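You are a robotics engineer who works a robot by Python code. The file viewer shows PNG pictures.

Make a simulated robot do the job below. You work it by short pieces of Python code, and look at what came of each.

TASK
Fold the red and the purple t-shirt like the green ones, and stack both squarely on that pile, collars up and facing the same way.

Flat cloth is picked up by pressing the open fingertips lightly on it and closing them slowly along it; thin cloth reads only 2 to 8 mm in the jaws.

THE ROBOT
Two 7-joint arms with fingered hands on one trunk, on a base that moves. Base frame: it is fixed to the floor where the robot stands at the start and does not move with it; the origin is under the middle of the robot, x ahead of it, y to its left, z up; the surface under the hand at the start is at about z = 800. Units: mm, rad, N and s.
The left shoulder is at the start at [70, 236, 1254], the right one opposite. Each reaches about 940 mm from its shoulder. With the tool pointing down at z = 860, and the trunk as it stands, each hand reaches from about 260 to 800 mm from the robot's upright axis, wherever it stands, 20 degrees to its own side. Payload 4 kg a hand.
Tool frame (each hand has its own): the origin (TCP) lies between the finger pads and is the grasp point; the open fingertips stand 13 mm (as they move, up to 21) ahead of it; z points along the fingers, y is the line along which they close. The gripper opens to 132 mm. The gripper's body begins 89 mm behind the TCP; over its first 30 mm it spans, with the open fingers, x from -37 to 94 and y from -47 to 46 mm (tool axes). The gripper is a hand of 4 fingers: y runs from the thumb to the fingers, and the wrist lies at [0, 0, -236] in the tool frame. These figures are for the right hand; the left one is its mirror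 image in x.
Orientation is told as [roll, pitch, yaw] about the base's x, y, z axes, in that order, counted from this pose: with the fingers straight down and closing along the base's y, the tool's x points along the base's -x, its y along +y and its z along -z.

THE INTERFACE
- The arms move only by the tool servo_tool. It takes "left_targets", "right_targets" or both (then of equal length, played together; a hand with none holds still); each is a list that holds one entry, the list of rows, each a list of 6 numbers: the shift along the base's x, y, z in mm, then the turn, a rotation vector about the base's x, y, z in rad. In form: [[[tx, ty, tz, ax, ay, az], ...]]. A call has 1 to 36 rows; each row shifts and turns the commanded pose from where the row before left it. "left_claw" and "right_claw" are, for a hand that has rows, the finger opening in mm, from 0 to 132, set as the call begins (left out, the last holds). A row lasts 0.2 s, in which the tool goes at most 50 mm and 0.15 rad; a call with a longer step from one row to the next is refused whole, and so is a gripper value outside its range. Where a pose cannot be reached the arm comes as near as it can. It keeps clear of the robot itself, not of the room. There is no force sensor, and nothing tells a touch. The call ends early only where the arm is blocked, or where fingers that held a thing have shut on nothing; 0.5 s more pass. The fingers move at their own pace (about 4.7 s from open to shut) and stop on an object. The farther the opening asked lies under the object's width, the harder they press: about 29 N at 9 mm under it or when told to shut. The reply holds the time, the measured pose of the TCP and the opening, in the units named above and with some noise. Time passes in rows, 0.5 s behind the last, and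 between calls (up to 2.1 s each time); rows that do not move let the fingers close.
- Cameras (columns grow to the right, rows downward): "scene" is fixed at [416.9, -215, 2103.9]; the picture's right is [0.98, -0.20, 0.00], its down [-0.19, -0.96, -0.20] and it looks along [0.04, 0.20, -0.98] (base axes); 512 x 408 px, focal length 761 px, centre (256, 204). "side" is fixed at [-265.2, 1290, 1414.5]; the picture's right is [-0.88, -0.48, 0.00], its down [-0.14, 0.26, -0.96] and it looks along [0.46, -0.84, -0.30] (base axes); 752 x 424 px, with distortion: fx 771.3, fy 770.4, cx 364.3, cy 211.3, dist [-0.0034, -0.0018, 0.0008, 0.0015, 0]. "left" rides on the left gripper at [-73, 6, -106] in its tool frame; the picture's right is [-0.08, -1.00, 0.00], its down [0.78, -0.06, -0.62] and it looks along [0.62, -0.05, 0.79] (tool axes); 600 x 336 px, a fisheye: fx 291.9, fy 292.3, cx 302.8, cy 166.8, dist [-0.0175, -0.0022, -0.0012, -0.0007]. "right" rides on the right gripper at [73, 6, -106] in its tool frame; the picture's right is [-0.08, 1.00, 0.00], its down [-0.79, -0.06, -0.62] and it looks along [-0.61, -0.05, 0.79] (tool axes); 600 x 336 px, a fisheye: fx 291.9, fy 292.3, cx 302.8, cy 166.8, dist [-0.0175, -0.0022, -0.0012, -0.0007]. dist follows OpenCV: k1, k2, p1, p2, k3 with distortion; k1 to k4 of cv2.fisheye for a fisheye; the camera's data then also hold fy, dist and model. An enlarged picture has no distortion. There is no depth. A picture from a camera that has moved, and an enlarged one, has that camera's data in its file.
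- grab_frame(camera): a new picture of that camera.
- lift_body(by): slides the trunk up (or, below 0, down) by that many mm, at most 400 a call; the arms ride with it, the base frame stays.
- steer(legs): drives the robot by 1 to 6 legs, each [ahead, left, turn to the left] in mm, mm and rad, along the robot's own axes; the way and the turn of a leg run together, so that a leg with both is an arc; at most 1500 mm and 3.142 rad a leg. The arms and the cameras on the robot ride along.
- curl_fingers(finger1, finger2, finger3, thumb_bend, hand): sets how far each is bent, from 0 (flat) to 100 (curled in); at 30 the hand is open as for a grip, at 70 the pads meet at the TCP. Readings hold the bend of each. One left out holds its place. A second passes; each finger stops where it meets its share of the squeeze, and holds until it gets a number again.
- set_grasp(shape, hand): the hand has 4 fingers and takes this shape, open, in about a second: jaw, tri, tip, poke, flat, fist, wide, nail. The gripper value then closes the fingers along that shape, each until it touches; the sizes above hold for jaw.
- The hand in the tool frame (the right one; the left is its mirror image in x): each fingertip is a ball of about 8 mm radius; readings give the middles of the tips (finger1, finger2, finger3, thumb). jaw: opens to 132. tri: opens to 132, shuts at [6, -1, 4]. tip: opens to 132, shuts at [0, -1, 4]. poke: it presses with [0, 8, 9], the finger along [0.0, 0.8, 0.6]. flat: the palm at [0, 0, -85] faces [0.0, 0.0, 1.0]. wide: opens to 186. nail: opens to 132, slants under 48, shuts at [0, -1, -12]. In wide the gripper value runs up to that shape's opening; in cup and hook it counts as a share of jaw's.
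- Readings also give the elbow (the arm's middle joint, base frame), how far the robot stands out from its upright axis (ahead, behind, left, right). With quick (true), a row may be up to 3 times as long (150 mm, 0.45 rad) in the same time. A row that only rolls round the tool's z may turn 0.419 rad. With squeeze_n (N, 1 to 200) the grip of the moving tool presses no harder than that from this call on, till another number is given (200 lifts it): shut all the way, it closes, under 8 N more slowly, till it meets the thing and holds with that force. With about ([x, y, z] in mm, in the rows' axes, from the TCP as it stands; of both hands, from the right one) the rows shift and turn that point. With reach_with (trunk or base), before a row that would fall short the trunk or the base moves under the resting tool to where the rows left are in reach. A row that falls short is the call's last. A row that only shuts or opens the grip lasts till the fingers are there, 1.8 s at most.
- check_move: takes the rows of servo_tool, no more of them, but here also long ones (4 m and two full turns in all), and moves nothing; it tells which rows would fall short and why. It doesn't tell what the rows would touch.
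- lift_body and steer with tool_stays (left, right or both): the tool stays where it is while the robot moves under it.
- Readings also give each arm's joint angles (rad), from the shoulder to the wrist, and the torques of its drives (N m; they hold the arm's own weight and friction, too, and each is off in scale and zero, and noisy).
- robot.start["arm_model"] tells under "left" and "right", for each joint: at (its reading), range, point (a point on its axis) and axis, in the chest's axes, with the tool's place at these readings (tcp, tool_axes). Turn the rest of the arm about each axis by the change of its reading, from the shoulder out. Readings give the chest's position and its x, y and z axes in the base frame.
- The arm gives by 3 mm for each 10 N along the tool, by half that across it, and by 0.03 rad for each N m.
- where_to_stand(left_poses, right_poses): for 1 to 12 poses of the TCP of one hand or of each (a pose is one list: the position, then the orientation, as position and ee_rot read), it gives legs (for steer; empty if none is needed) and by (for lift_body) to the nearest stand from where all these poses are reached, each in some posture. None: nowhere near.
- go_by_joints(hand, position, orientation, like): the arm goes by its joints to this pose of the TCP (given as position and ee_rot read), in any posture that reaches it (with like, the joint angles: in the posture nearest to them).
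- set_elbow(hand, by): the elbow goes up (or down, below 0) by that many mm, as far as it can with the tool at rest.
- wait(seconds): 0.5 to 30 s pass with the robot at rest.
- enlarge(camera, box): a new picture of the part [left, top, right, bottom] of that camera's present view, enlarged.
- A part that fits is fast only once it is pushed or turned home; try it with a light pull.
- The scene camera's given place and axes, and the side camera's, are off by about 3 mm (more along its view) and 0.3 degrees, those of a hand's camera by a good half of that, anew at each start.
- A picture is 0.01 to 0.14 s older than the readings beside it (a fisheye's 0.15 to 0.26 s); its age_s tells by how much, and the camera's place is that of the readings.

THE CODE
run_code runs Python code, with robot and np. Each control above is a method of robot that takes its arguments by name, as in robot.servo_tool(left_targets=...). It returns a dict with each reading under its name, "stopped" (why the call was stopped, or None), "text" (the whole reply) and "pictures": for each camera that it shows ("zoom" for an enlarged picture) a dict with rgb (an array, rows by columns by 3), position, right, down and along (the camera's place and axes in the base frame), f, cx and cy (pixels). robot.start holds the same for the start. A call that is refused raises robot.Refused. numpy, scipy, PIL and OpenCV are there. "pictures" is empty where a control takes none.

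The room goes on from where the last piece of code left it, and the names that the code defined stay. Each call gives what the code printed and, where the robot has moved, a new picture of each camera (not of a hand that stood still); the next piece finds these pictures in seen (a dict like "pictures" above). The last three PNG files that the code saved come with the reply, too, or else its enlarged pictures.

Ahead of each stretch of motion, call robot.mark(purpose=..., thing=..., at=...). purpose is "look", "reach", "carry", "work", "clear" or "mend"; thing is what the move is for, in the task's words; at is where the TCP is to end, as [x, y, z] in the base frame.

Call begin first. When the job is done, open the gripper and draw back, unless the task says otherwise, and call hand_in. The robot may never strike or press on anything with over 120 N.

Request:
begin()

```text
The code runs in /workdir/runs/start0.
time_s: 0.0
left_position: [428.2, 230.6, 1032.5]
left_ee_rot: [-0.003, -0.007, -0.002]
left_opening: 131.9
left_shape: jaw
left_bend: [30.0, 30.0, 30.0, 30.0]
left_fingertips: [[-23.0, 74.2, 4.8], [0.3, 74.4, 5.2], [22.7, 73.2, 5.1], [-0.4, -76.3, 4.3]]
left_joint angles: [2.307, 0.81, -2.162, 2.232, -1.246, 0.36, -1.808]
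left_joint torques: [12.94, -4.01, 6.79, -3.56, 0.04, 0.01, 0.11]
left_elbow: [273.0, 469.0, 1414.3]
right_position: [535.4, -153.4, 1115.2]
right_ee_rot: [-0.002, 0.0, 0.009]
right_opening: 131.9
right_shape: jaw
right_bend: [30.0, 30.0, 30.0, 30.0]
right_fingertips: [[23.5, 74.0, 4.9], [-0.1, 73.9, 4.5], [-23.2, 73.9, 5.0], [0.0, -74.4, 4.2]]
right_joint angles: [2.337, 0.428, -2.152, 1.726, -1.251, 0.639, 1.19]
right_joint torques: [18.19, -0.8, 6.37, -4.21, -0.02, 0.13, 0.07]
right_elbow: [318.0, -356.0, 1467.9]
trunk travel left (down, up): [-733.0, 207.0]
robot x, y, heading: [0.3, -1.6, 0.002]
stands out: [590.0, 290.0, 550.0, 440.0]
chest position: [4.3, 0.6, 1253.5]
chest axes: [[1.0, 0.0, -0.0034], [0.0, 1.0, -0.0005], [0.0034, 0.0005, 1.0]]
at 0 s; pictures: scene, right, left, side
```

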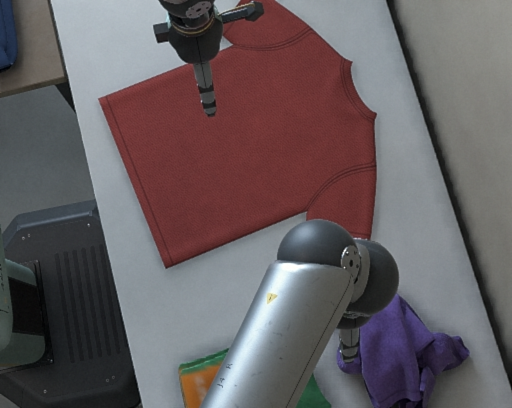

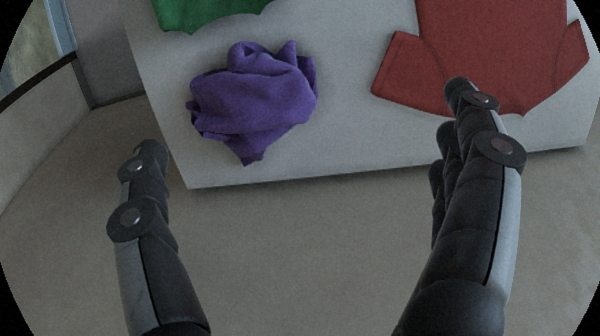

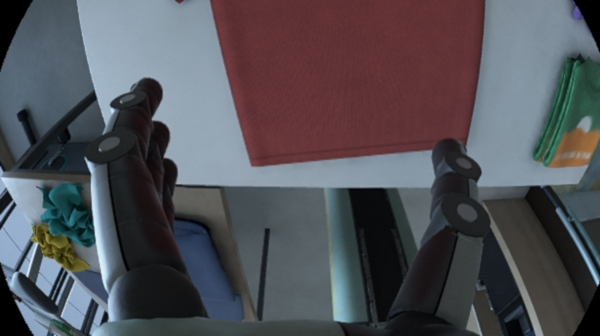

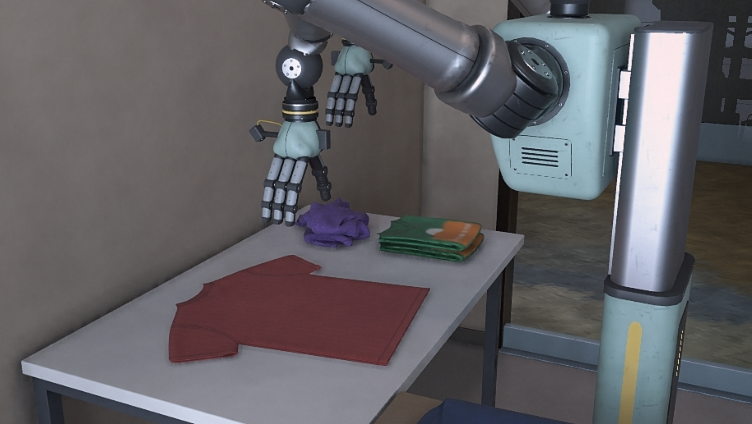

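```python
import numpy as np, cv2
from PIL import Image
print(robot.start.keys())
for k,v in robot.start['pictures'].items():
    print(k,{a:(b if a!='rgb' else b.shape) for a,b in v.items()})
r=robot.enlarge(camera='side',box=[360,190,510,280])
Image.fromarray(r['pictures']['zoom']['rgb']).save('a.png')
print({a:(b if a!='rgb' else b.shape) for a,b in r['pictures']['zoom'].items()})
r=robot.enlarge(camera='side',box=[280,180,400,270])
Image.fromarray(r['pictures']['zoom']['rgb']).save('b.png')
r=robot.enlarge(camera='scene',box=[150,270,500,408])
Image.fromarray(r['pictures']['zoom']['rgb']).save('c.png')
print(robot.start['arm_model'])
```

```text
dict_keys(['stopped', 'text', 'time_s', 'left_position', 'left_ee_rot', 'left_opening', 'left_shape', 'left_bend', 'left_fingertips', 'left_joint angles', 'left_joint torques', 'left_elbow', 'right_position', 'right_ee_rot', 'right_opening', 'right_shape', 'right_bend', 'right_fingertips', 'right_joint angles', 'right_joint torques', 'right_elbow', 'trunk travel left (down, up)', 'robot x, y, heading', 'stands out', 'chest position', 'chest axes', 'pictures', 'arm_model'])
scene {'position': array([ 416.9, -215. , 2103.9]), 'right': array([ 0.98  , -0.1988,  0.    ]), 'down': array([-0.1947, -0.9599, -0.2019]), 'along': array([ 0.0401,  0.1979, -0.9794]), 'f': 761.3, 'cx': 256.0, 'cy': 204.0, 'age_s': 0.101, 'rgb': (408, 512, 3)}
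right {'position': array([ 462.4, -148.9, 1221.6]), 'right': array([ 0.0701,  0.9976, -0.0014]), 'down': array([ 0.7856, -0.0543,  0.6164]), 'along': array([ 0.6147, -0.0443, -0.7875]), 'f': 291.9, 'cx': 302.8, 'cy': 166.8, 'fy': 292.3, 'dist': array([-0.0175, -0.0022, -0.0012, -0.0007]), 'model': 'fisheye', 'age_s': 0.203, 'rgb': (336, 600, 3)}
left {'position': array([ 500.9,  236.9, 1139.7]), 'right': array([ 0.0746, -0.9972,  0.0046]), 'down': array([-0.7894, -0.0563,  0.6113]), 'along': array([-0.6093, -0.0491, -0.7914]), 'f': 291.9, 'cx': 302.8, 'cy': 166.8, 'fy': 292.3, 'dist': array([-0.0175, -0.0022, -0.0012, -0.0007]), 'model': 'fisheye', 'age_s': 0.162, 'rgb': (336, 600, 3)}
side {'position': array([-265.2, 1290. , 1414.5]), 'right': array([-0.8789, -0.477 ,  0.    ]), 'down': array([-0.1412,  0.2601, -0.9552]), 'along': array([ 0.4557, -0.8395, -0.2959]), 'f': 771.3, 'cx': 364.3, 'cy': 211.3, 'fy': 770.4, 'dist': array([-0.0034, -0.0018,  0.0008,  0.0015,  0.    ]), 'model': 'radial', 'age_s': 0.042, 'rgb': (424, 752, 3)}
{'position': array([-265.2, 1290. , 1414.5]), 'right': array([-0.8789, -0.477 ,  0.    ]), 'down': array([-0.1412,  0.2601, -0.9552]), 'along': array([ 0.4557, -0.8395, -0.2959]), 'f': 3597.8, 'cx': 46.3, 'cy': 99.6, 'age_s': 0.042, 'rgb': (421, 752, 3)}
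{'left': {'at': [2.30767, 0.80948, -2.16176, 2.23315, -1.24669, 0.35954, -1.80781], 'range': [[-1.15192, 2.96706], [-0.40143, 2.56563], [-2.56563, 2.56563], [0.03491, 2.51327], [-1.46608, 1.46608], [-2.00713, 2.00713], [-3.00197, 3.00197]], 'point': [[65.7, 161.7, 0.6], [65.7, 234.9, 0.6], [118.8, 310.3, 49.1], [268.3, 468.3, 162.2], [390.1, 223.9, 92.0], [418.0, 230.2, 18.9], [418.7, 230.0, -36.1]], 'axis': [[0.0, -1.0, -0.0005], [-0.6745, -0.0004, 0.7382], [-0.5093, -0.7238, -0.4657], [0.2624, 0.3847, -0.8849], [-0.9056, -0.2185, -0.3635], [-0.2323, 0.9726, -0.0058], [-0.0135, 0.0027, 0.9999]], 'slides': [False, False, False, False, False, False, False], 'tcp': [421.2, 229.5, -217.4], 'tool_axes': [[-0.9999, 0.0025, -0.0135], [0.0025, 1.0, -0.0027], [0.0135, -0.0027, -0.9999]]}, 'right': {'at': [2.33647, 0.4283, -2.15182, 1.72648, -1.2514, 0.63931, 1.18962], 'range': [[-1.15192, 2.96706], [-0.40143, 2.56563], [-2.56563, 2.56563], [0.03491, 2.51327], [-1.46608, 1.46608], [-2.00713, 2.00713], [-3.00197, 3.00197]], 'point': [[65.7, -162.9, 0.4], [65.7, -236.1, 0.4], [133.8, -279.4, 66.3], [312.6, -356.6, 215.3], [482.2, -137.2, 164.5], [526.2, -154.3, 101.7], [526.5, -154.3, 46.7]], 'axis': [[0.0, -1.0, -0.0005], [0.6955, 0.0003, -0.7185], [0.6536, -0.4156, 0.6325], [-0.4176, 0.499, 0.7594], [0.7436, -0.2926, 0.6012], [0.3647, 0.9311, 0.0021], [0.006, -0.0001, -1.0]], 'slides': [False, False, False, False, False, False, False], 'tcp': [527.6, -154.3, -134.6], 'tool_axes': [[-1.0, -0.0078, -0.006], [-0.0078, 1.0, -0.0001], [0.006, -0.0001, -1.0]]}}
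at 0 s; pictures: a.png, b.png, c.png
```

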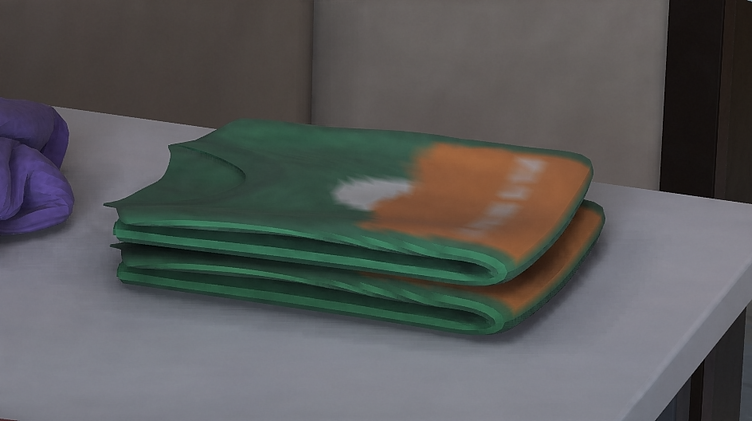

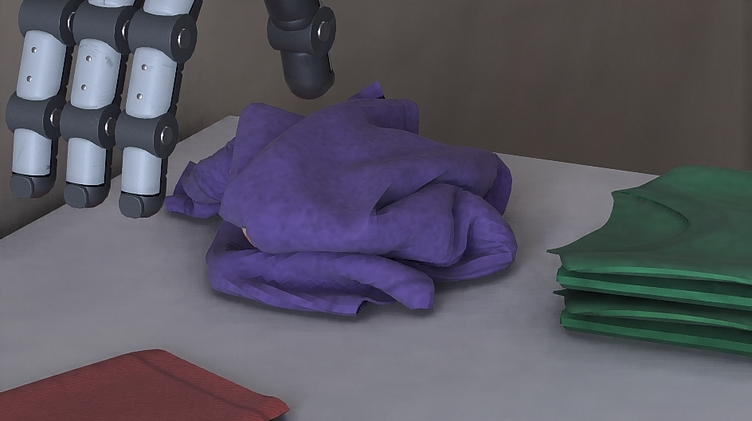

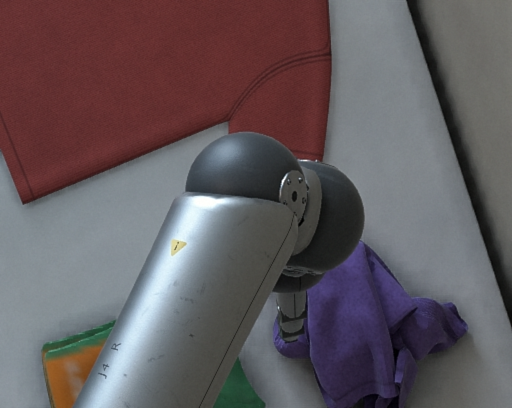

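```python
def ray(cam,u,v):
    f=cam['f']; fy=cam.get('fy',f)
    x=(u-cam['cx'])/f; y=(v-cam['cy'])/fy
    m=cam.get('model')
    if m=='fisheye':
        p=cv2.fisheye.undistortPoints(np.array([[[x,y]]],float),np.eye(3),np.array(cam['dist'],float))[0,0]
        td=np.hypot(x,y); k=cam['dist']; t=td
        for _ in range(20):
            t=td/(1+k[0]*t**2+k[1]*t**4+k[2]*t**6+k[3]*t**8)
        s=np.sin(t)/max(td,1e-9)
        d=np.array([x*s,y*s,np.cos(t)])
    elif m=='radial':
        p=cv2.undistortPoints(np.array([[[x,y]]],float),np.eye(3),np.array(cam['dist'],float))[0,0]
        d=np.array([p[0],p[1],1])
    else: d=np.array([x,y,1])
    D=d[0]*np.array(cam['right'])+d[1]*np.array(cam['down'])+d[2]*np.array(cam['along'])
    return np.array(cam['position'],float),D/np.linalg.norm(D)
def onz(cam,u,v,z=800):
    o,d=ray(cam,u,v); return o+d*(z-o[2])/d[2]
def proj(cam,P):
    P=np.asarray(P,float); sh=P.shape[:-1]; P=P.reshape(-1,3)-np.array(cam['position'])
    X=P@np.array(cam['right']);Y=P@np.array(cam['down']);Z=P@np.array(cam['along'])
    f=cam['f']; fy=cam.get('fy',f); m=cam.get('model')
    if m=='fisheye':
        r=np.hypot(X,Y); t=np.arctan2(r,Z); k=cam['dist']
        td=t*(1+k[0]*t**2+k[1]*t**4+k[2]*t**6+k[3]*t**8)
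        x=X/np.maximum(r,1e-9)*td;y=Y/np.maximum(r,1e-9)*td
        x[t>1.45]=1e3
    else:
        x=X/Z;y=Y/Z
        if m=='radial':
            k1,k2,p1,p2,k3=cam['dist']; r2=x*x+y*y
            c=1+k1*r2+k2*r2**2
            x,y=x*c+2*p1*x*y+p2*(r2+2*x*x),y*c+p1*(r2+2*y*y)+2*p2*x*y
        x[Z<=0]=1e3
    return np.stack([x*f+cam['cx'],y*fy+cam['cy']],-1).reshape(sh+(2,))
def tri(*obs):
    A=np.zeros((3,3));b=np.zeros(3);rs=[]
    for cam,u,v in obs:
        o,d=ray(cam,u,v);M=np.eye(3)-np.outer(d,d);A+=M;b+=M@o;rs.append((o,M))
    p=np.linalg.solve(A,b)
    return p.round(1),[round(float(np.linalg.norm(M@(p-o))),1) for o,M in rs]
def ortho(cam,z=800,xr=(150,950),yr=(-550,750),s=0.8,name=None,grid=100):
    # picture: up = +x, left = +y
    H=int((xr[1]-xr[0])*s);W=int((yr[1]-yr[0])*s)
    xs=xr[1]-(np.arange(H)+.5)/s; ys=yr[1]-(np.arange(W)+.5)/s
    X,Y=np.meshgrid(xs,ys,indexing='ij')
    uv=proj(cam,np.stack([X,Y,np.full_like(X,z)],-1)).astype(np.float32)
    im=cv2.remap(cam['rgb'],uv[...,0],uv[...,1],cv2.INTER_CUBIC)
    im=np.ascontiguousarray(im)
    if grid:
        ov=im.copy()
        for x in range(int(np.ceil(xr[0]/grid)*grid),xr[1]+1,grid):
            r_=int((xr[1]-x)*s);cv2.line(ov,(0,r_),(W,r_),(255,255,0),1);cv2.putText(im,str(x),(2,r_-2),0,0.4,(255,255,0),1);cv2.putText(ov,str(x),(2,r_-2),0,0.4,(255,255,0),1)
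        for y in range(int(np.ceil(yr[0]/grid)*grid),yr[1]+1,grid):
            c_=int((yr[1]-y)*s);cv2.line(ov,(c_,0),(c_,H),(255,255,0),1);cv2.putText(im,str(y),(c_+2,12),0,0.4,(255,255,0),1);cv2.putText(ov,str(y),(c_+2,12),0,0.4,(255,255,0),1)
        im=cv2.addWeighted(im,0.72,ov,0.28,0)
    if name: Image.fromarray(im).save(name)
    return im
P0=robot.start['pictures']
sc,sd,lc,rc=P0['scene'],P0['side'],P0['left'],P0['right']
print('hem L',tri((sc,99,98),(sd,388,365),(lc,251,166)))
print('hem R',tri((sc,166,268),(sd,430,289)))
print('collar L',tri((sc,352,61),(sd,176,304)))
print('collar R',tri((sc,377,114),(sd,204,284)))
ortho(sc,name='a.png');ortho(sd,name='b.png');ortho(rc,name='c.png')
```

```text
hem L (array([235.2, 291.5, 806.5]), [2.6, 2.6, 4.1])
hem R (array([299.4, -31. , 808.3]), [2.5, 2.5])
collar L (array([694.1, 271.9, 809.6]), [2.2, 2.2])
collar R (array([715.2, 165.5, 807.8]), [1.6, 1.6])
at 0 s; pictures: a.png, b.png, c.png
```

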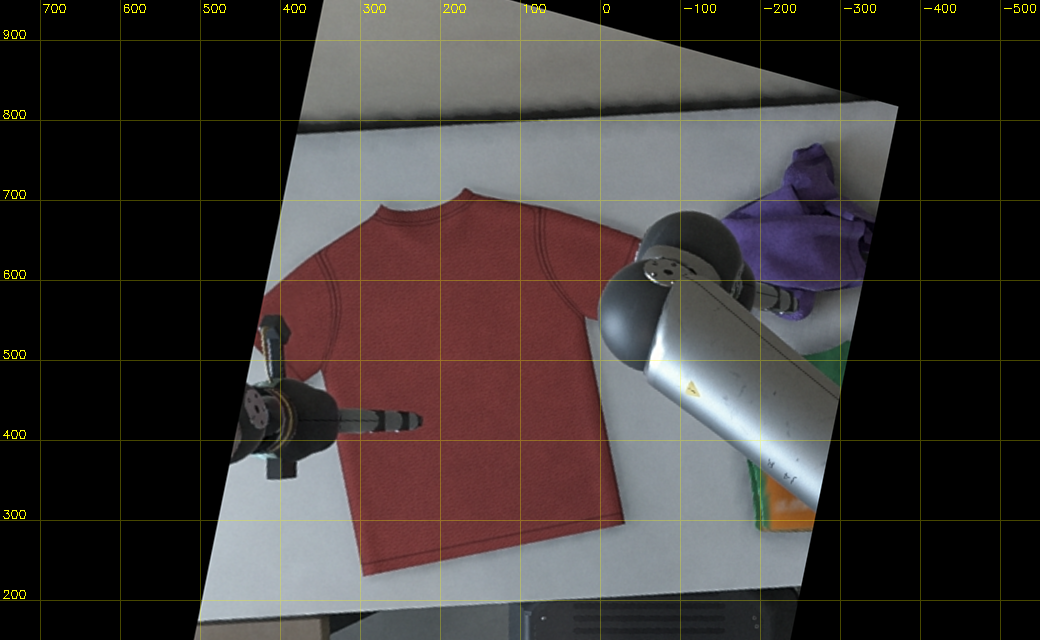

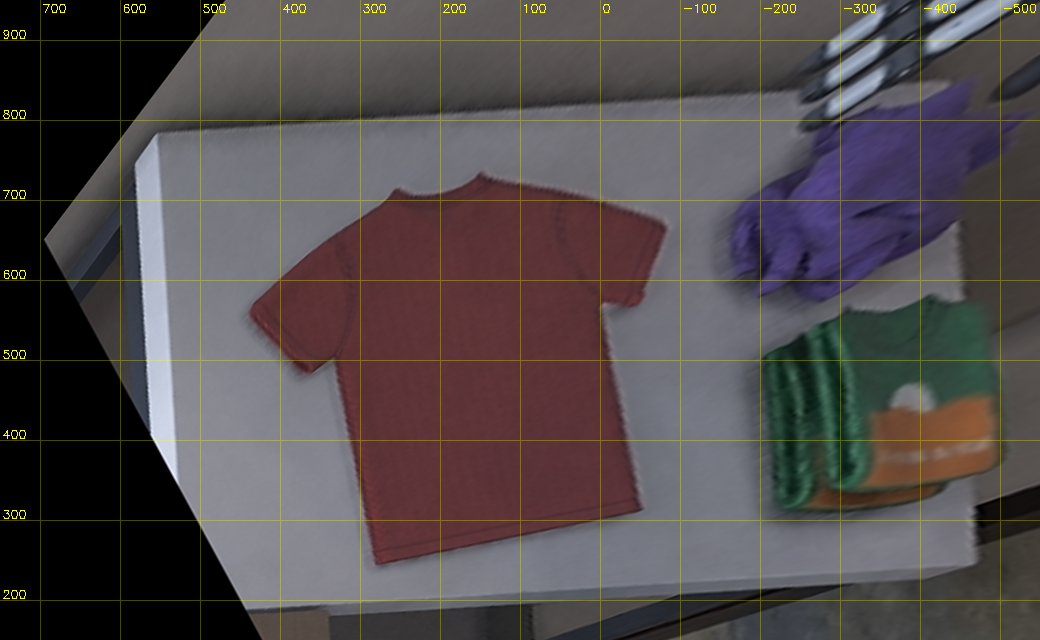

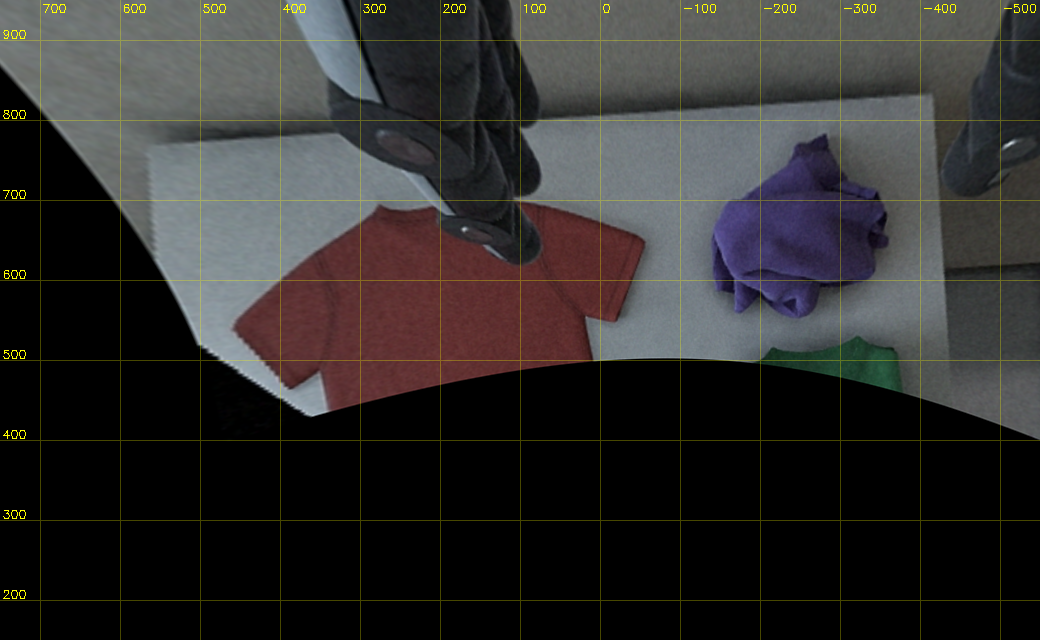

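```python
def zoom(camn,box,name=None):
    r=robot.enlarge(camera=camn,box=box); z=r['pictures']['zoom']
    if name: Image.fromarray(z['rgb']).save(name)
    return z
z1=zoom('scene',[300,30,410,140],'a.png')
z2=zoom('left',[490,30,600,190],'b.png')
z3=zoom('side',[150,245,340,370],'c.png')
zg=zoom('side',[360,190,510,280])
```

```text
at 0 s; pictures: a.png, b.png, c.png
```

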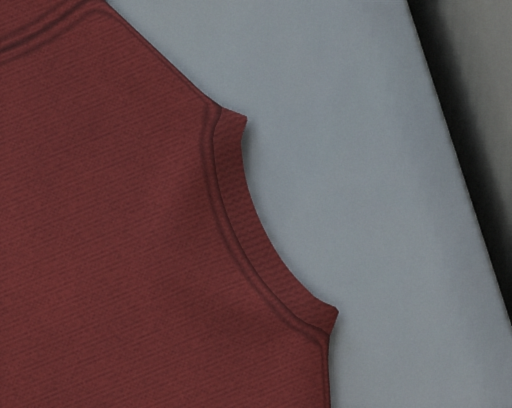

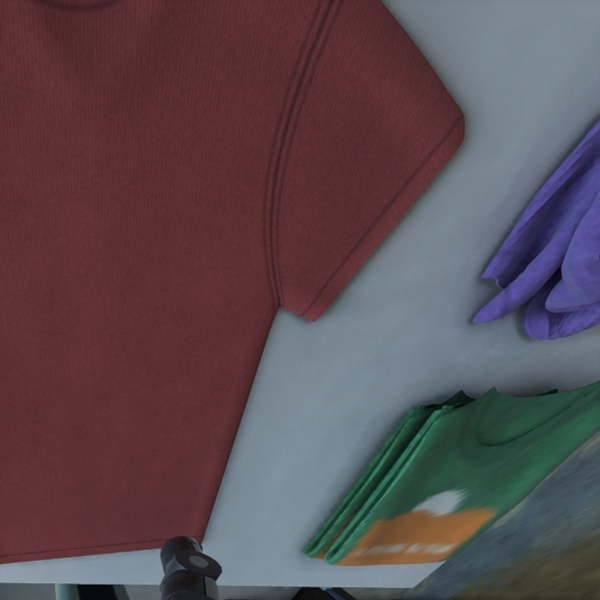

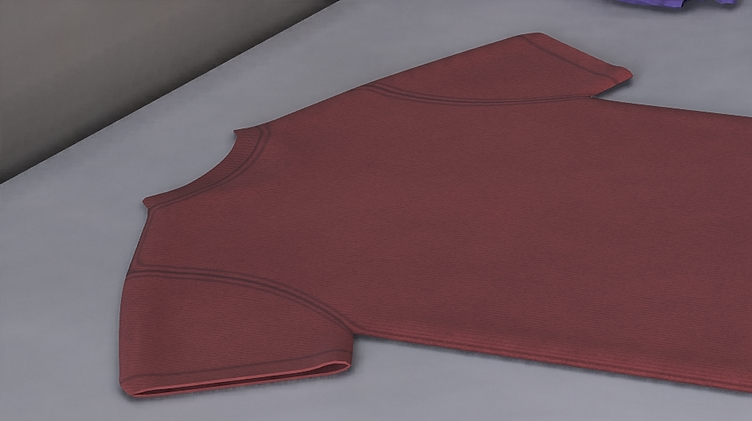

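```python
z4=zoom('right',[140,0,340,180],'a.png')
z5=zoom('scene',[165,330,265,408],'b.png')
z6=zoom('side',[370,205,440,270],'c.png')
```

```text
at 0 s; pictures: a.png, b.png, c.png
```

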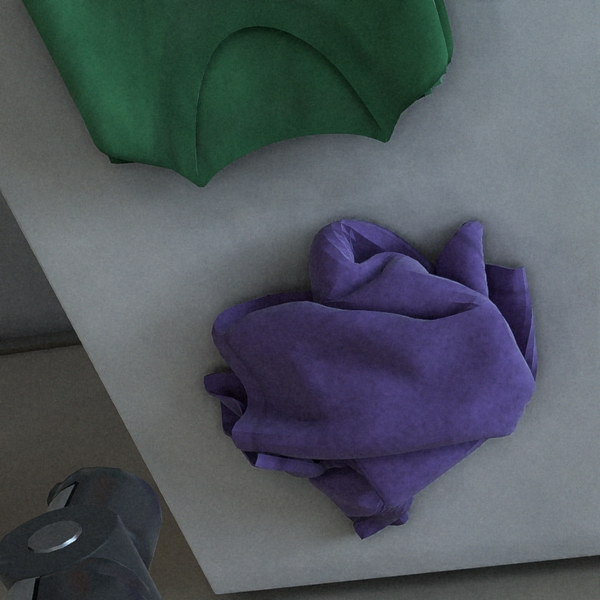

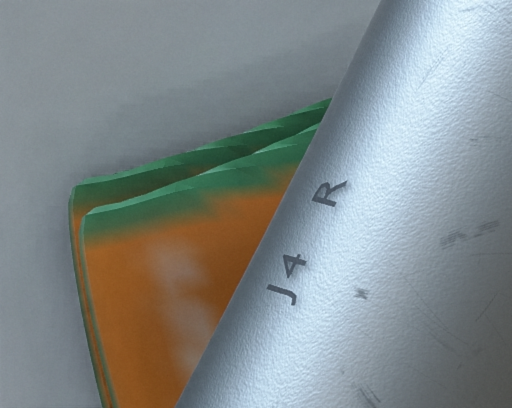

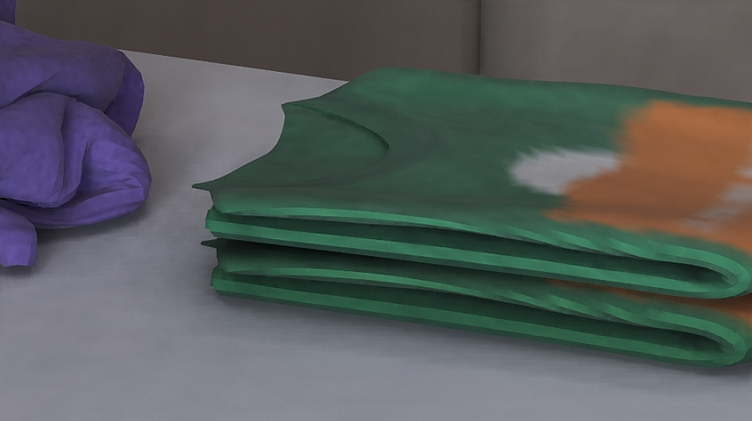

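```python
print('g collar L',tri((z4,388,141),(z6,193,186),(z2,494,387)))
print('g collar R',tri((z4,201,186),(z6,283,105)))
print('g shoulder R',tri((z4,103,153),(z6,375,69)))
print('g shoulder L',tri((z4,446,70),(z6,215,210)))
print('g fold L top',tri((z5,84,215),(zg,508,268),(z2,328,561)))
print('g fold L bottom',tri((z5,72,187),(zg,503,318),(z2,307,553)))
print('g fold R top',tri((zg,592,165),(z2,498,514)))
print('red collar L',tri((z1,247,118),(z3,143,202)))
print('red collar R',tri((z1,339,312),(z3,234,130)))
print('red pit R',tri((z2,279,305),(z3,594,97),(sc,307,212)))
print('red sleeve R',tri((z2,313,321),(z3,633,76)))
print('table corners',tri((rc,187,188),(sd,305,205)), onz(sd,22,361),onz(sd,524,235),onz(rc,187,188))
for z in (830,845,860):
    print(z,onz(z4,388,141,z),onz(z4,201,186,z),onz(zg,592,165,z),onz(zg,508,268,z))
a=ortho(rc,z=850,xr=(200,600),yr=(-480,-100),s=1.3,grid=50)
b=ortho(zg,z=850,xr=(200,600),yr=(-480,-100),s=1.3,grid=50)
c=ortho(z2,z=850,xr=(200,600),yr=(-480,-100),s=1.3,grid=50)
Image.fromarray(np.hstack([a,b,c])).save('a.png')
```

```text
g collar L (array([ 513.7, -207.6,  836.6]), [2.1, 1.5, 0.9])
g collar R (array([ 526.2, -305.4,  838. ]), [1.8, 1.8])
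g shoulder R (array([ 507.5, -345.6,  844. ]), [1.6, 1.6])
g shoulder L (array([ 486.8, -175. ,  842.5]), [2.4, 2.4])
g fold L top (array([ 300. , -205.8,  838.7]), [4.8, 2.5, 4.6])
g fold L bottom (array([ 297. , -195.7,  816.8]), [6.0, 3.4, 5.5])
g fold R top (array([ 366.4, -488. ,  788.3]), [12.0, 12.0])
red collar L (array([695.4, 271.3, 806.8]), [2.4, 2.4])
red collar R (array([716.7, 165.8, 808.1]), [2.8, 2.8])
red pit R (array([556.1,  16.5, 807.7]), [2.0, 0.9, 2.5])
red sleeve R (array([549.1, -17.6, 812.1]), [0.2, 0.2])
table corners (array([ 837.8, -414.5,  801.9]), [7.3, 7.3]) [780.06928048 554.36334793 800.        ] [ 244.06044873 -467.50293228  800.        ] [ 830.52297398 -416.05070393  800.        ]
830 [ 512.55202044 -209.3455714   830.        ] [ 525.93853534 -309.53581128  830.        ] [ 331.54333637 -402.54516766  830.        ] [ 311.91009369 -234.76872846  830.        ]
845 [ 510.63097777 -207.03024053  845.        ] [ 523.50473036 -303.38275415  845.        ] [ 316.22913613 -359.10944907  845.        ] [ 297.09974056 -195.63864989  845.        ]
860 [ 508.70993511 -204.71490965  860.        ] [ 521.07092538 -297.22969703  860.        ] [ 300.91493588 -315.67373048  860.        ] [ 282.28938742 -156.50857131  860.        ]
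at 0 s; pictures: a.png
```

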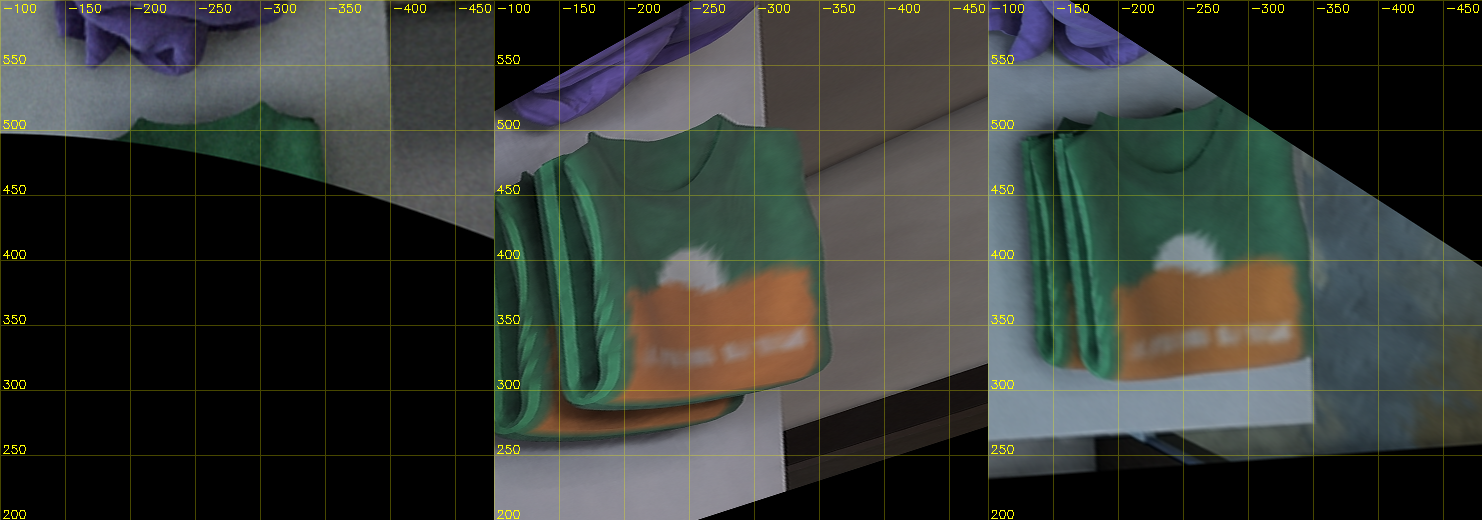

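```python
import time
from scipy.spatial.transform import Rotation as Rot, Slerp
zs=zoom('scene',[0,0,512,408])
for n,p in dict(hemL=(99,98),hemR=(166,268),colL=(352,61),colR=(377,114),pitR=(307,212)).items(): print(n,onz(sc,*p,806).round(1))
for n,p in dict(slvRtop=(464,128),slvRlow=(313,321),pitR=(279,305)).items(): print(n,onz(z2,*p,808).round(1))
print(tri((z3,123,392),(rc,589,52)),tri((z3,351,366),(rc,576,21)),tri((z3,535,34),(rc,371,92),(z2,464,128)))
zl=zoom('left',[100,0,330,200],'a.png')
zr=zoom('right',[470,0,600,130],'b.png')
print([m for m in dir(robot) if not m.startswith('_')])
```

```text
hemL [232.9 293.3 806. ]
hemR [296.9 -31.7 806. ]
colL [693.  271.8 806. ]
colR [714.2 165.  806. ]
pitR [554.   15.7 806. ]
slvRtop [652.4 -54.7 808. ]
slvRlow [549.8 -20.6 808. ]
pitR [557.7  17.9 808. ]
(array([534.4, 455.3, 808.2]), [11.7, 11.7]) (array([471. , 374.1, 807. ]), [1.3, 1.3]) (array([648.8, -55.2, 809. ]), [1.5, 3.5, 3.4])
['Refused', 'start']
at 0 s; pictures: a.png, b.png
```

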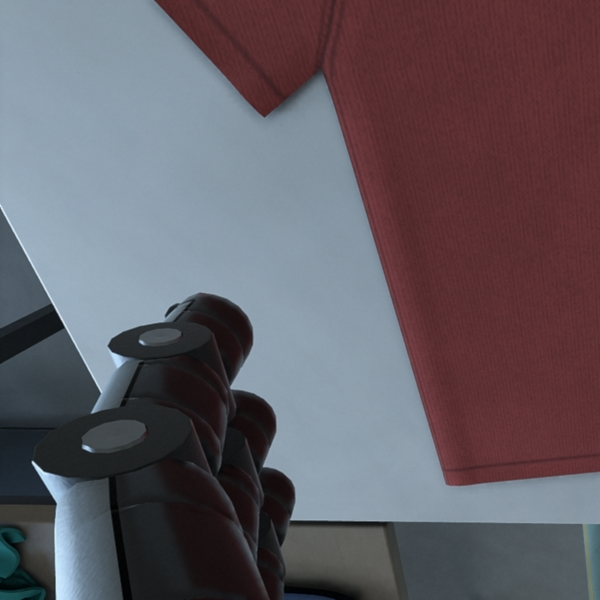

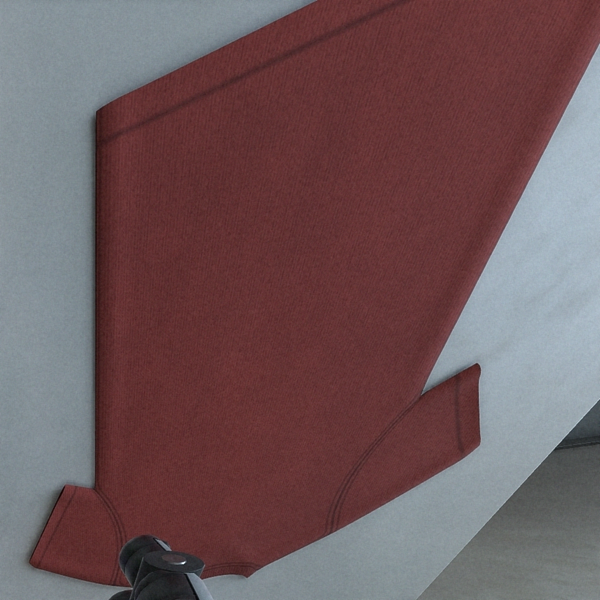

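```python
R0=np.diag([-1.,1,-1])
def RM(rpy): return Rot.from_euler('xyz',rpy)       # rotation counted from the straight-down pose
def ori(yaw,tilt=0,tdir=0):
    # yaw in deg; tilt in deg: the wrist leans toward the horizontal direction tdir (deg)
    a=np.radians(tdir); ax=np.array([-np.sin(a),np.cos(a),0])
    return Rot.from_rotvec(ax*np.radians(tilt))*Rot.from_euler('z',np.radians(yaw))
S=dict(robot.start)
cmd={h:(np.array(S[h+'_position'],float),RM(S[h+'_ee_rot'])) for h in ('left','right')}
def upd(r):
    for k,v in r.items():
        if k!='pictures': S[k]=v
def show(r=None,hands=('left','right')):
    for h in hands:
        p=np.array(S[h+'_position']); e=(RM(S[h+'_ee_rot'])*cmd[h][1].inv()).as_rotvec()
        print(h,p,'err',(p-cmd[h][0]).round(1),e.round(3),'open',S[h+'_opening'],'tq',S[h+'_joint torques'])
    if r is not None and r.get('stopped'): print('STOPPED',r['stopped'])
def torows(h,poses,start=None):
    p,R=start or cmd[h]; rows=[]
    for q,Q in poses:
        rows.append([float(x) for x in np.r_[np.asarray(q)-p,(Q*R.inv()).as_rotvec()]]); p,R=np.asarray(q,float),Q
    return rows
def check(L=None,R=None):
    kw={}
    if L: kw['left_targets']=[torows('left',L)]
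    if R: kw['right_targets']=[torows('right',R)]
    try: r=robot.check_move(**kw); return r['text']
    except robot.Refused as e: return 'REFUSED '+str(e)
def play(L=None,R=None,lc=None,rc=None,quiet=False,**kw0):
    n=max(len(L or []),len(R or []))
    if L: L=list(L)+[L[-1]]*(n-len(L))
    if R: R=list(R)+[R[-1]]*(n-len(R))
    for i in range(0,n,36):
        kw=dict(kw0)
        if L: kw['left_targets']=[torows('left',L[i:i+36])]
        if R: kw['right_targets']=[torows('right',R[i:i+36])]
        if lc is not None and i==0: kw['left_claw']=lc
        if rc is not None and i==0: kw['right_claw']=rc
        r=robot.servo_tool(**kw); upd(r)
        if L: q=L[i:i+36][-1]; cmd['left']=(np.array(q[0],float),q[1])
        if R: q=R[i:i+36][-1]; cmd['right']=(np.array(q[0],float),q[1])
        if r.get('stopped'):
            print(r['text']); break
    if not quiet: show(r,[h for h,x in (('left',L),('right',R)) if x])
    return r
def resync(h): cmd[h]=(np.array(S[h+'_position'],float),RM(S[h+'_ee_rot']))
from scipy.interpolate import PchipInterpolator
def path(h,wps,n=None,vmax=40,wmax=0.12,start=None,ease=True):
    # smooth path through waypoints (pos, rot)
    pts=[start or cmd[h]]+[(np.array(p,float),R) for p,R in wps]
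    d=[max(np.linalg.norm(b[0]-a[0])/vmax,(b[1]*a[1].inv()).magnitude()/wmax,1e-3) for a,b in zip(pts,pts[1:])]
    t=np.r_[0,np.cumsum(d)]
    f=PchipInterpolator(t,np.array([p for p,_ in pts])); sl=Slerp(t,Rot.concatenate([R for _,R in pts]))
    m=n or int(np.ceil(t[-1]))+(2 if ease else 0)
    while True:
        w=np.ones(m)
        if ease and m>=4: w[0]=w[-1]=0.35; w[1]=w[-2]=0.75
        s=np.minimum(np.cumsum(w)/w.sum()*t[-1],t[-1])
        out=[(f(x),sl(x)) for x in s]
        rows=np.array(torows(h,out,start))
        if n or (np.linalg.norm(rows[:,:3],axis=1).max()<49 and np.linalg.norm(rows[:,3:],axis=1).max()<0.148): return out
        m+=1
def both(wl,wr,**k):
    n=max(len(path('left',wl,**k)),len(path('right',wr,**k)))
    return path('left',wl,n=n,**k),path('right',wr,n=n,**k)
H=np.array([266.5,130.5]); TH=11.3
def sh(u,v,z,H_=None,th=None):
    H_=H if H_ is None else H_; a=np.radians(TH if th is None else th)
    return np.array([H_[0]+u*np.cos(a)-v*np.sin(a),H_[1]+u*np.sin(a)+v*np.cos(a),z])
def tosh(p):
    a=np.radians(TH); d=np.array(p[:2])-H
    return np.array([d[0]*np.cos(a)+d[1]*np.sin(a),-d[0]*np.sin(a)+d[1]*np.cos(a)]).round(1)
print('L sleeve',tosh(onz(zl,265,116,807)),tosh(onz(zl,324,70,807)),tosh(onz(zl,447,486,806)),tosh(onz(z3,123,392,807)),tosh(onz(zr,479,445,807)))
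print('R',tosh((650,-55)),tosh((549,-19)),tosh((556,16.5)),tosh((298,-31.5)))
o=ori(TH)
L=[(sh(330,216,860),o),(sh(330,216,820),o),(sh(330,90,930),ori(TH,15,TH-90)),(sh(330,-26,840),ori(TH,35,TH-90)),(sh(330,-216,860),o),(sh(330,-216,820),o),(sh(330,-90,930),ori(TH,15,TH+90)),(sh(330,26,840),ori(TH,35,TH+90))]
R=[(sh(35,140,860),o),(sh(35,140,820),o),(sh(35,90,860),ori(TH,15,TH-90)),(sh(35,45,840),ori(TH,35,TH-90)),(sh(35,-140,860),o),(sh(35,-140,820),o),(sh(35,-90,860),ori(TH,15,TH+90)),(sh(35,-45,840),ori(TH,35,TH+90))]
print(check(L,R))
print(check(L,None)); print(check(None,R))
```

```text
L sleeve [248.4 199.3] [262.6 162.8] [  3.2 162.5] [344.  255.2] [328.8 260.1]
R [ 339.7 -257. ] [ 247.7 -202. ] [ 261.6 -168.5] [  -0.9 -165. ]
right hand would fall short: row 1, 2, 3, 8 (row 1: joint 2, 5 at its end (1 is at the shoulder); short by 89.0 mm and 0.035 rad; no clear posture reaches the last pose from here; it does with the base -71.0 mm ahead and 71.0 to the left and the trunk moved by 150.0; it does with the tool turned by [0.506, 0.105, 0.0] rad about the base axes; with reach_with the robot looks for a place from which the rows are in reach)
left fingertips at the last pose, as now bent (base frame): [[595.0, 281.0, 794.0], [573.0, 277.0, 794.0], [550.0, 272.0, 794.0], [596.0, 157.0, 881.0]]
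right fingertips at the last pose, as now bent (base frame): [[274.0, 145.0, 794.0], [297.0, 150.0, 794.0], [320.0, 154.0, 794.0], [321.0, 30.0, 880.0]]
left hand would fall short: row 5, 6 (row 5: the arm would meet the other arm; short by 153.0 mm and 0.489 rad; another posture of the arm reaches the last pose; with reach_with the robot looks for a place from which the rows are in reach)
left fingertips at the last pose, as now bent (base frame): [[595.0, 281.0, 794.0], [573.0, 277.0, 794.0], [550.0, 272.0, 794.0], [596.0, 157.0, 881.0]]
right hand would fall short: row 1, 2, 3, 8 (row 1: joint 2, 5 at its end (1 is at the shoulder); short by 89.0 mm and 0.035 rad; no clear posture reaches the last pose from here; it does with the base -71.0 mm ahead and 71.0 to the left and the trunk moved by 150.0; it does with the tool turned by [0.506, 0.105, 0.0] rad about the base axes; with reach_with the robot looks for a place from which the rows are in reach)
right fingertips at the last pose, as now bent (base frame): [[274.0, 145.0, 794.0], [297.0, 150.0, 794.0], [320.0, 154.0, 794.0], [321.0, 30.0, 880.0]]
at 0 s; pictures: scene, side
```

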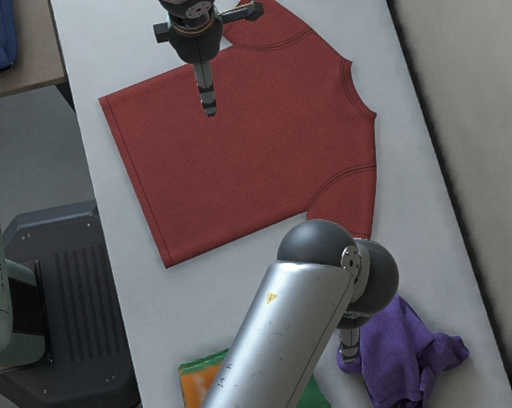

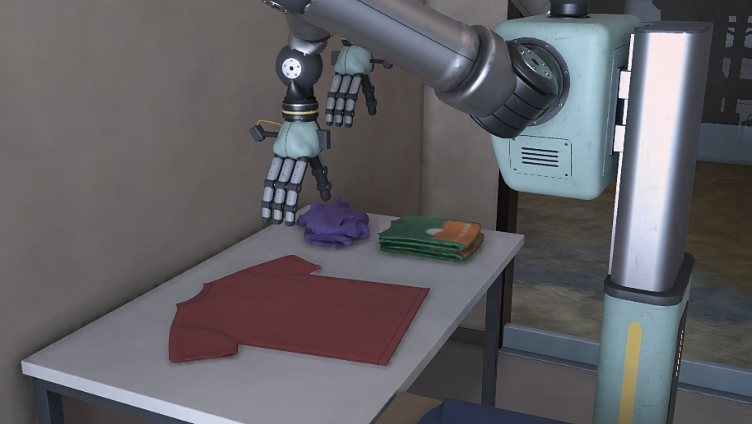

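```python
AM=robot.start['arm_model']
def fk(h,q,full=False):
    m=AM[h]; T=np.eye(3); t=np.zeros(3); pts=[];axs=[]
    for i in range(7):
        p=np.array(m['point'][i]); a=np.array(m['axis'][i]); a=a/np.linalg.norm(a)
        pts.append(T@p+t); axs.append(T@a)
        Ri=cv2.Rodrigues(a*(q[i]-m['at'][i]))[0]
        t=T@(p-Ri@p)+t; T=T@Ri
    P=T@np.array(m['tcp'])+t; A=T@np.array(m['tool_axes']).T
    return (P,A,np.array(pts),np.array(axs)) if full else (P,A)
def ik(h,p,R,base=(0,0,0,1253.5),q0=None,iters=80,w=0.08):
    # base: x,y,heading(rad),chest z
    Rb=Rot.from_euler('z',base[2]).as_matrix()
    pc=Rb.T@(np.array(p)-np.array([base[0]+4,base[1],base[3]])); Ac=Rb.T@R.as_matrix()@R0
    rng=np.array(AM[h]['range']); q=np.array(q0 if q0 is not None else AM[h]['at'],float); mid=rng.mean(1); half=(rng[:,1]-rng[:,0])/2
    for it in range(iters):
        P,A,pts,axs=fk(h,q,True)
        e=np.r_[(pc-P)/300,cv2.Rodrigues(Ac@A.T)[0].ravel()]
        J=np.vstack([np.cross(axs,P-pts).T/300,axs.T])
        Jp=J.T@np.linalg.inv(J@J.T+1e-3*np.eye(6))
        x=(q-mid)/half
        dq=Jp@e+(np.eye(7)-Jp@J)@(-w*x**5*(it<iters-15))
        n=np.abs(dq).max()
        q=np.clip(q+dq*min(1,0.3/max(n,1e-9)),rng[:,0]+.02,rng[:,1]-.02)
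    P,A,pts,axs=fk(h,q,True)
    err=np.linalg.norm(pc-P)+100*np.linalg.norm(cv2.Rodrigues(Ac@A.T)[0])
    marg=np.minimum(q-rng[:,0],rng[:,1]-q)
    return q,err,marg,(pts@Rb.T+np.array([base[0]+4,base[1],base[3]]))
for z in (200,250,300,350): print('base',z,onz(sc,95,200,z).round(),onz(sc,20,213,z).round(),onz(sc,130,400,z).round())
print('side table',tri((sc,66,81),(lc,222,190)),[onz(sc,66,81,z).round() for z in (450,550,650,750)])
zb=zoom('scene',[0,0,200,408],'a.png')
zb2=zoom('left',[0,120,300,336],'b.png')
Ls=[list(map(float,np.r_[p,R_.as_euler('xyz')])) for p,R_ in L]; Rs=[list(map(float,np.r_[p,R_.as_euler('xyz')])) for p,R_ in R]
print(robot.where_to_stand(left_poses=Ls,right_poses=Rs)['text'])
print(robot.where_to_stand(left_poses=Ls[:4],right_poses=Rs[:4])['text'])
```

```text
base 200 [ 94. 262. 200.] [-99. 266. 200.] [  99. -245.  200.]
base 250 [102. 249. 250.] [-85. 254. 250.] [ 107. -244.  250.]
base 300 [111. 237. 300.] [-72. 241. 300.] [ 116. -244.  300.]
base 350 [119. 224. 350.] [-58. 228. 350.] [ 124. -243.  350.]
side table (array([177.2, 343.5, 793.2]), [1.0, 1.0]) [array([115., 488., 450.]), array([133., 446., 550.]), array([151., 403., 650.]), array([169., 361., 750.])]
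legs: None
by: None
legs: None
by: None
at 0 s; pictures: scene, side, a.png, b.png
```

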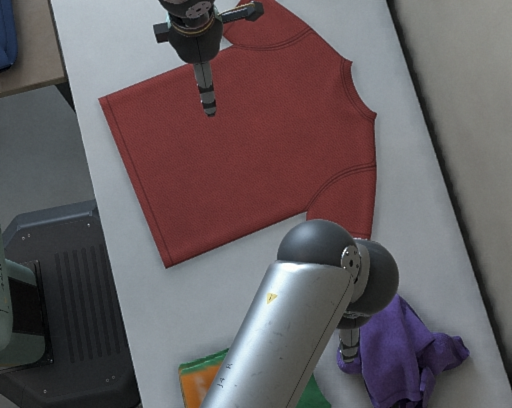

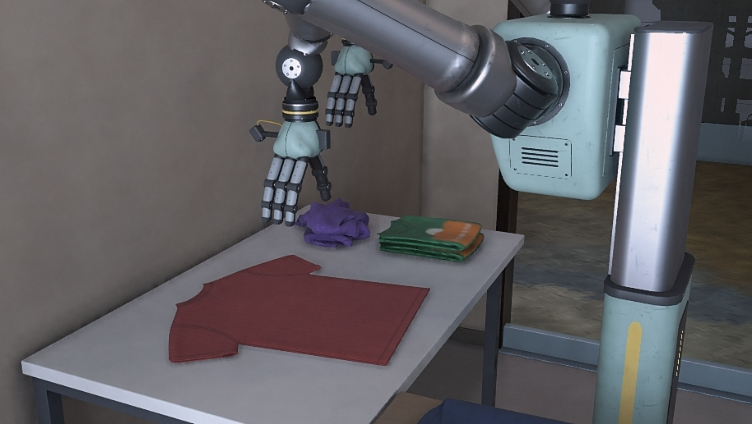

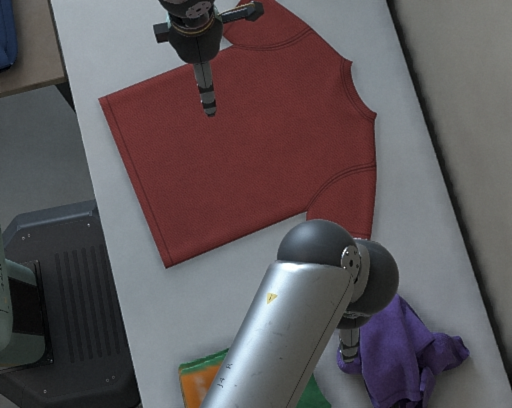

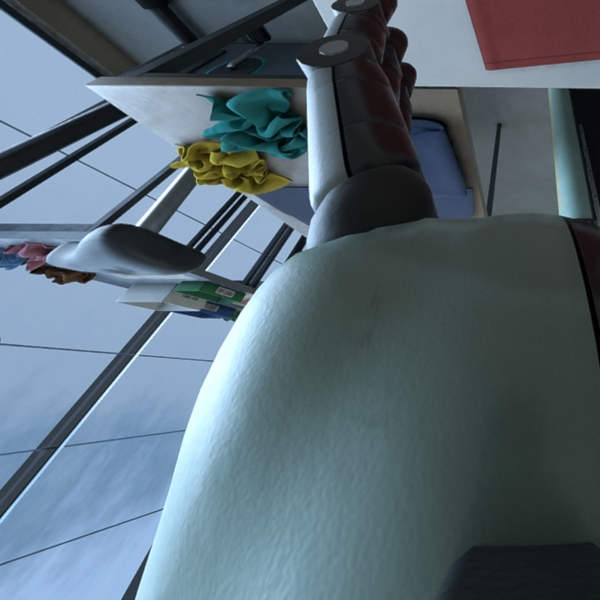

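```python
def plane(cam,a,b):
    o,d1=ray(cam,*a);_,d2=ray(cam,*b);n=np.cross(d1,d2);return o,n/np.linalg.norm(n)
o2,n2=plane(zb2,(461,90),(486,215))
for uv in [(0,97),(30,90),(64,82)]:
    o1,d=ray(sc,*uv); print((o1+d*((o2-o1)@n2)/(d@n2)).round())
def evalseq(h,seq,base,q0=None):
    q=q0; out=[]
    for p,R_ in seq:
        q,e,m,pts=ik(h,p,R_,base,q,iters=50); out.append((round(e,1),round(m.min(),2),int(m.argmin())+1))
    return out
t0=time.time()
for base in [(0,0,0,1253),(-80,100,0,1253),(-80,100,0.2,1253),(-80,100,0.2,1400),(-80,100,0.35,1350),(-120,60,0.35,1350),(-60,100,0.5,1350)]:
    print(base); print(' L',evalseq('left',L,base)); print(' R',evalseq('right',R,base))
print(time.time()-t0)
```

```text
[ 60. 329. 809.]
[113. 334. 803.]
[174. 339. 798.]
(0, 0, 0, 1253)
 L [(np.float64(0.0), np.float64(0.27), 5), (np.float64(0.0), np.float64(0.3), 5), (np.float64(0.0), np.float64(0.12), 5), (np.float64(30.9), np.float64(0.02), 3), (np.float64(0.0), np.float64(0.23), 2), (np.float64(0.0), np.float64(0.19), 2), (np.float64(0.0), np.float64(0.36), 5), (np.float64(0.0), np.float64(0.68), 7)]
 R [(np.float64(152.0), np.float64(0.02), 2), (np.float64(154.9), np.float64(0.02), 2), (np.float64(0.0), np.float64(0.14), 2), (np.float64(0.0), np.float64(0.56), 4), (np.float64(0.0), np.float64(0.29), 5), (np.float64(0.0), np.float64(0.3), 5), (np.float64(0.0), np.float64(0.08), 2), (np.float64(149.8), np.float64(0.02), 2)]
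(-80, 100, 0, 1253)
 L [(np.float64(0.0), np.float64(0.31), 5), (np.float64(0.0), np.float64(0.33), 5), (np.float64(0.0), np.float64(0.09), 5), (np.float64(408.1), np.float64(0.02), 2), (np.float64(195.0), np.float64(0.02), 2), (np.float64(205.0), np.float64(0.02), 2), (np.float64(271.5), np.float64(0.02), 4), (np.float64(1333.4), np.float64(0.02), 4)]
 R [(np.float64(0.0), np.float64(0.05), 2), (np.float64(0.0), np.float64(0.05), 2), (np.float64(0.0), np.float64(0.39), 5), (np.float64(0.0), np.float64(0.56), 4), (np.float64(0.0), np.float64(0.26), 5), (np.float64(0.0), np.float64(0.29), 5), (np.float64(0.0), np.float64(0.23), 5), (np.float64(32.7), np.float64(0.02), 2)]
(-80, 100, 0.2, 1253)
 L [(np.float64(0.0), np.float64(0.35), 5), (np.float64(0.0), np.float64(0.36), 5), (np.float64(117.6), np.float64(0.02), 2), (np.float64(323.6), np.float64(0.02), 3), (np.float64(197.4), np.float64(0.02), 3), (np.float64(206.4), np.float64(0.02), 3), (np.float64(0.0), np.float64(0.03), 2), (np.float64(0.0), np.float64(0.53), 3)]
 R [(np.float64(0.0), np.float64(0.26), 2), (np.float64(0.0), np.float64(0.26), 2), (np.float64(0.0), np.float64(0.41), 5), (np.float64(0.0), np.float64(0.4), 4), (np.float64(0.0), np.float64(0.21), 5), (np.float64(0.0), np.float64(0.25), 5), (np.float64(0.0), np.float64(0.22), 5), (np.float64(0.0), np.float64(0.09), 5)]
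(-80, 100, 0.2, 1400)
 L [(np.float64(0.0), np.float64(0.07), 3), (np.float64(104.0), np.float64(0.02), 3), (np.float64(239.9), np.float64(0.02), 2), (np.float64(383.6), np.float64(0.02), 3), (np.float64(239.3), np.float64(0.02), 3), (np.float64(253.3), np.float64(0.02), 3), (np.float64(148.4), np.float64(0.02), 3), (np.float64(10.7), np.float64(0.02), 4)]
 R [(np.float64(0.0), np.float64(0.25), 2), (np.float64(0.0), np.float64(0.27), 5), (np.float64(0.0), np.float64(0.44), 5), (np.float64(0.0), np.float64(0.76), 4), (np.float64(0.0), np.float64(0.27), 5), (np.float64(0.0), np.float64(0.35), 5), (np.float64(0.0), np.float64(0.16), 5), (np.float64(0.2), np.float64(0.02), 5)]
(-80, 100, 0.35, 1350)
 L [(np.float64(113.7), np.float64(0.02), 3), (np.float64(194.0), np.float64(0.02), 3), (np.float64(265.7), np.float64(0.02), 2), (np.float64(338.7), np.float64(0.02), 3), (np.float64(290.5), np.float64(0.02), 3), (np.float64(298.9), np.float64(0.02), 3), (np.float64(102.1), np.float64(0.02), 3), (np.float64(25.7), np.float64(0.02), 3)]
 R [(np.float64(0.0), np.float64(0.32), 5), (np.float64(0.0), np.float64(0.28), 5), (np.float64(0.0), np.float64(0.43), 5), (np.float64(0.0), np.float64(0.52), 4), (np.float64(0.0), np.float64(0.23), 5), (np.float64(0.0), np.float64(0.31), 5), (np.float64(0.0), np.float64(0.17), 5), (np.float64(0.0), np.float64(0.06), 5)]
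(-120, 60, 0.35, 1350)
 L [(np.float64(228.4), np.float64(0.02), 3), (np.float64(241.5), np.float64(0.02), 3), (np.float64(316.4), np.float64(0.02), 2), (np.float64(375.6), np.float64(0.02), 2), (np.float64(286.4), np.float64(0.02), 2), (np.float64(294.4), np.float64(0.02), 2), (np.float64(132.2), np.float64(0.02), 2), (np.float64(55.2), np.float64(0.02), 3)]
 R [(np.float64(0.0), np.float64(0.31), 5), (np.float64(0.0), np.float64(0.28), 5), (np.float64(0.0), np.float64(0.43), 5), (np.float64(0.0), np.float64(0.67), 4), (np.float64(0.0), np.float64(0.24), 5), (np.float64(0.0), np.float64(0.31), 5), (np.float64(0.0), np.float64(0.17), 5), (np.float64(0.0), np.float64(0.03), 5)]
(-60, 100, 0.5, 1350)
 L [(np.float64(204.8), np.float64(0.02), 2), (np.float64(244.3), np.float64(0.02), 3), (np.float64(238.6), np.float64(0.02), 2), (np.float64(354.3), np.float64(0.02), 3), (np.float64(360.9), np.float64(0.02), 3), (np.float64(371.5), np.float64(0.02), 3), (np.float64(169.5), np.float64(0.02), 2), (np.float64(42.5), np.float64(0.03), 3)]
 R [(np.float64(0.0), np.float64(0.32), 5), (np.float64(0.0), np.float64(0.29), 5), (np.float64(0.0), np.float64(0.44), 4), (np.float64(0.0), np.float64(0.39), 4), (np.float64(0.0), np.float64(0.23), 4), (np.float64(0.0), np.float64(0.33), 5), (np.float64(0.0), np.float64(0.15), 5), (np.float64(0.0), np.float64(0.1), 5)]
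1.209261178970337
at 0 s; pictures: none, as the robot has not moved
```

```python
za=zoom('side',[340,340,620,424],'a.png')
zb=zoom('scene',[0,0,130,130],'b.png')
zc=zoom('left',[150,150,430,336],'c.png')
```

```text
at 0 s; pictures: a.png, b.png, c.png
```

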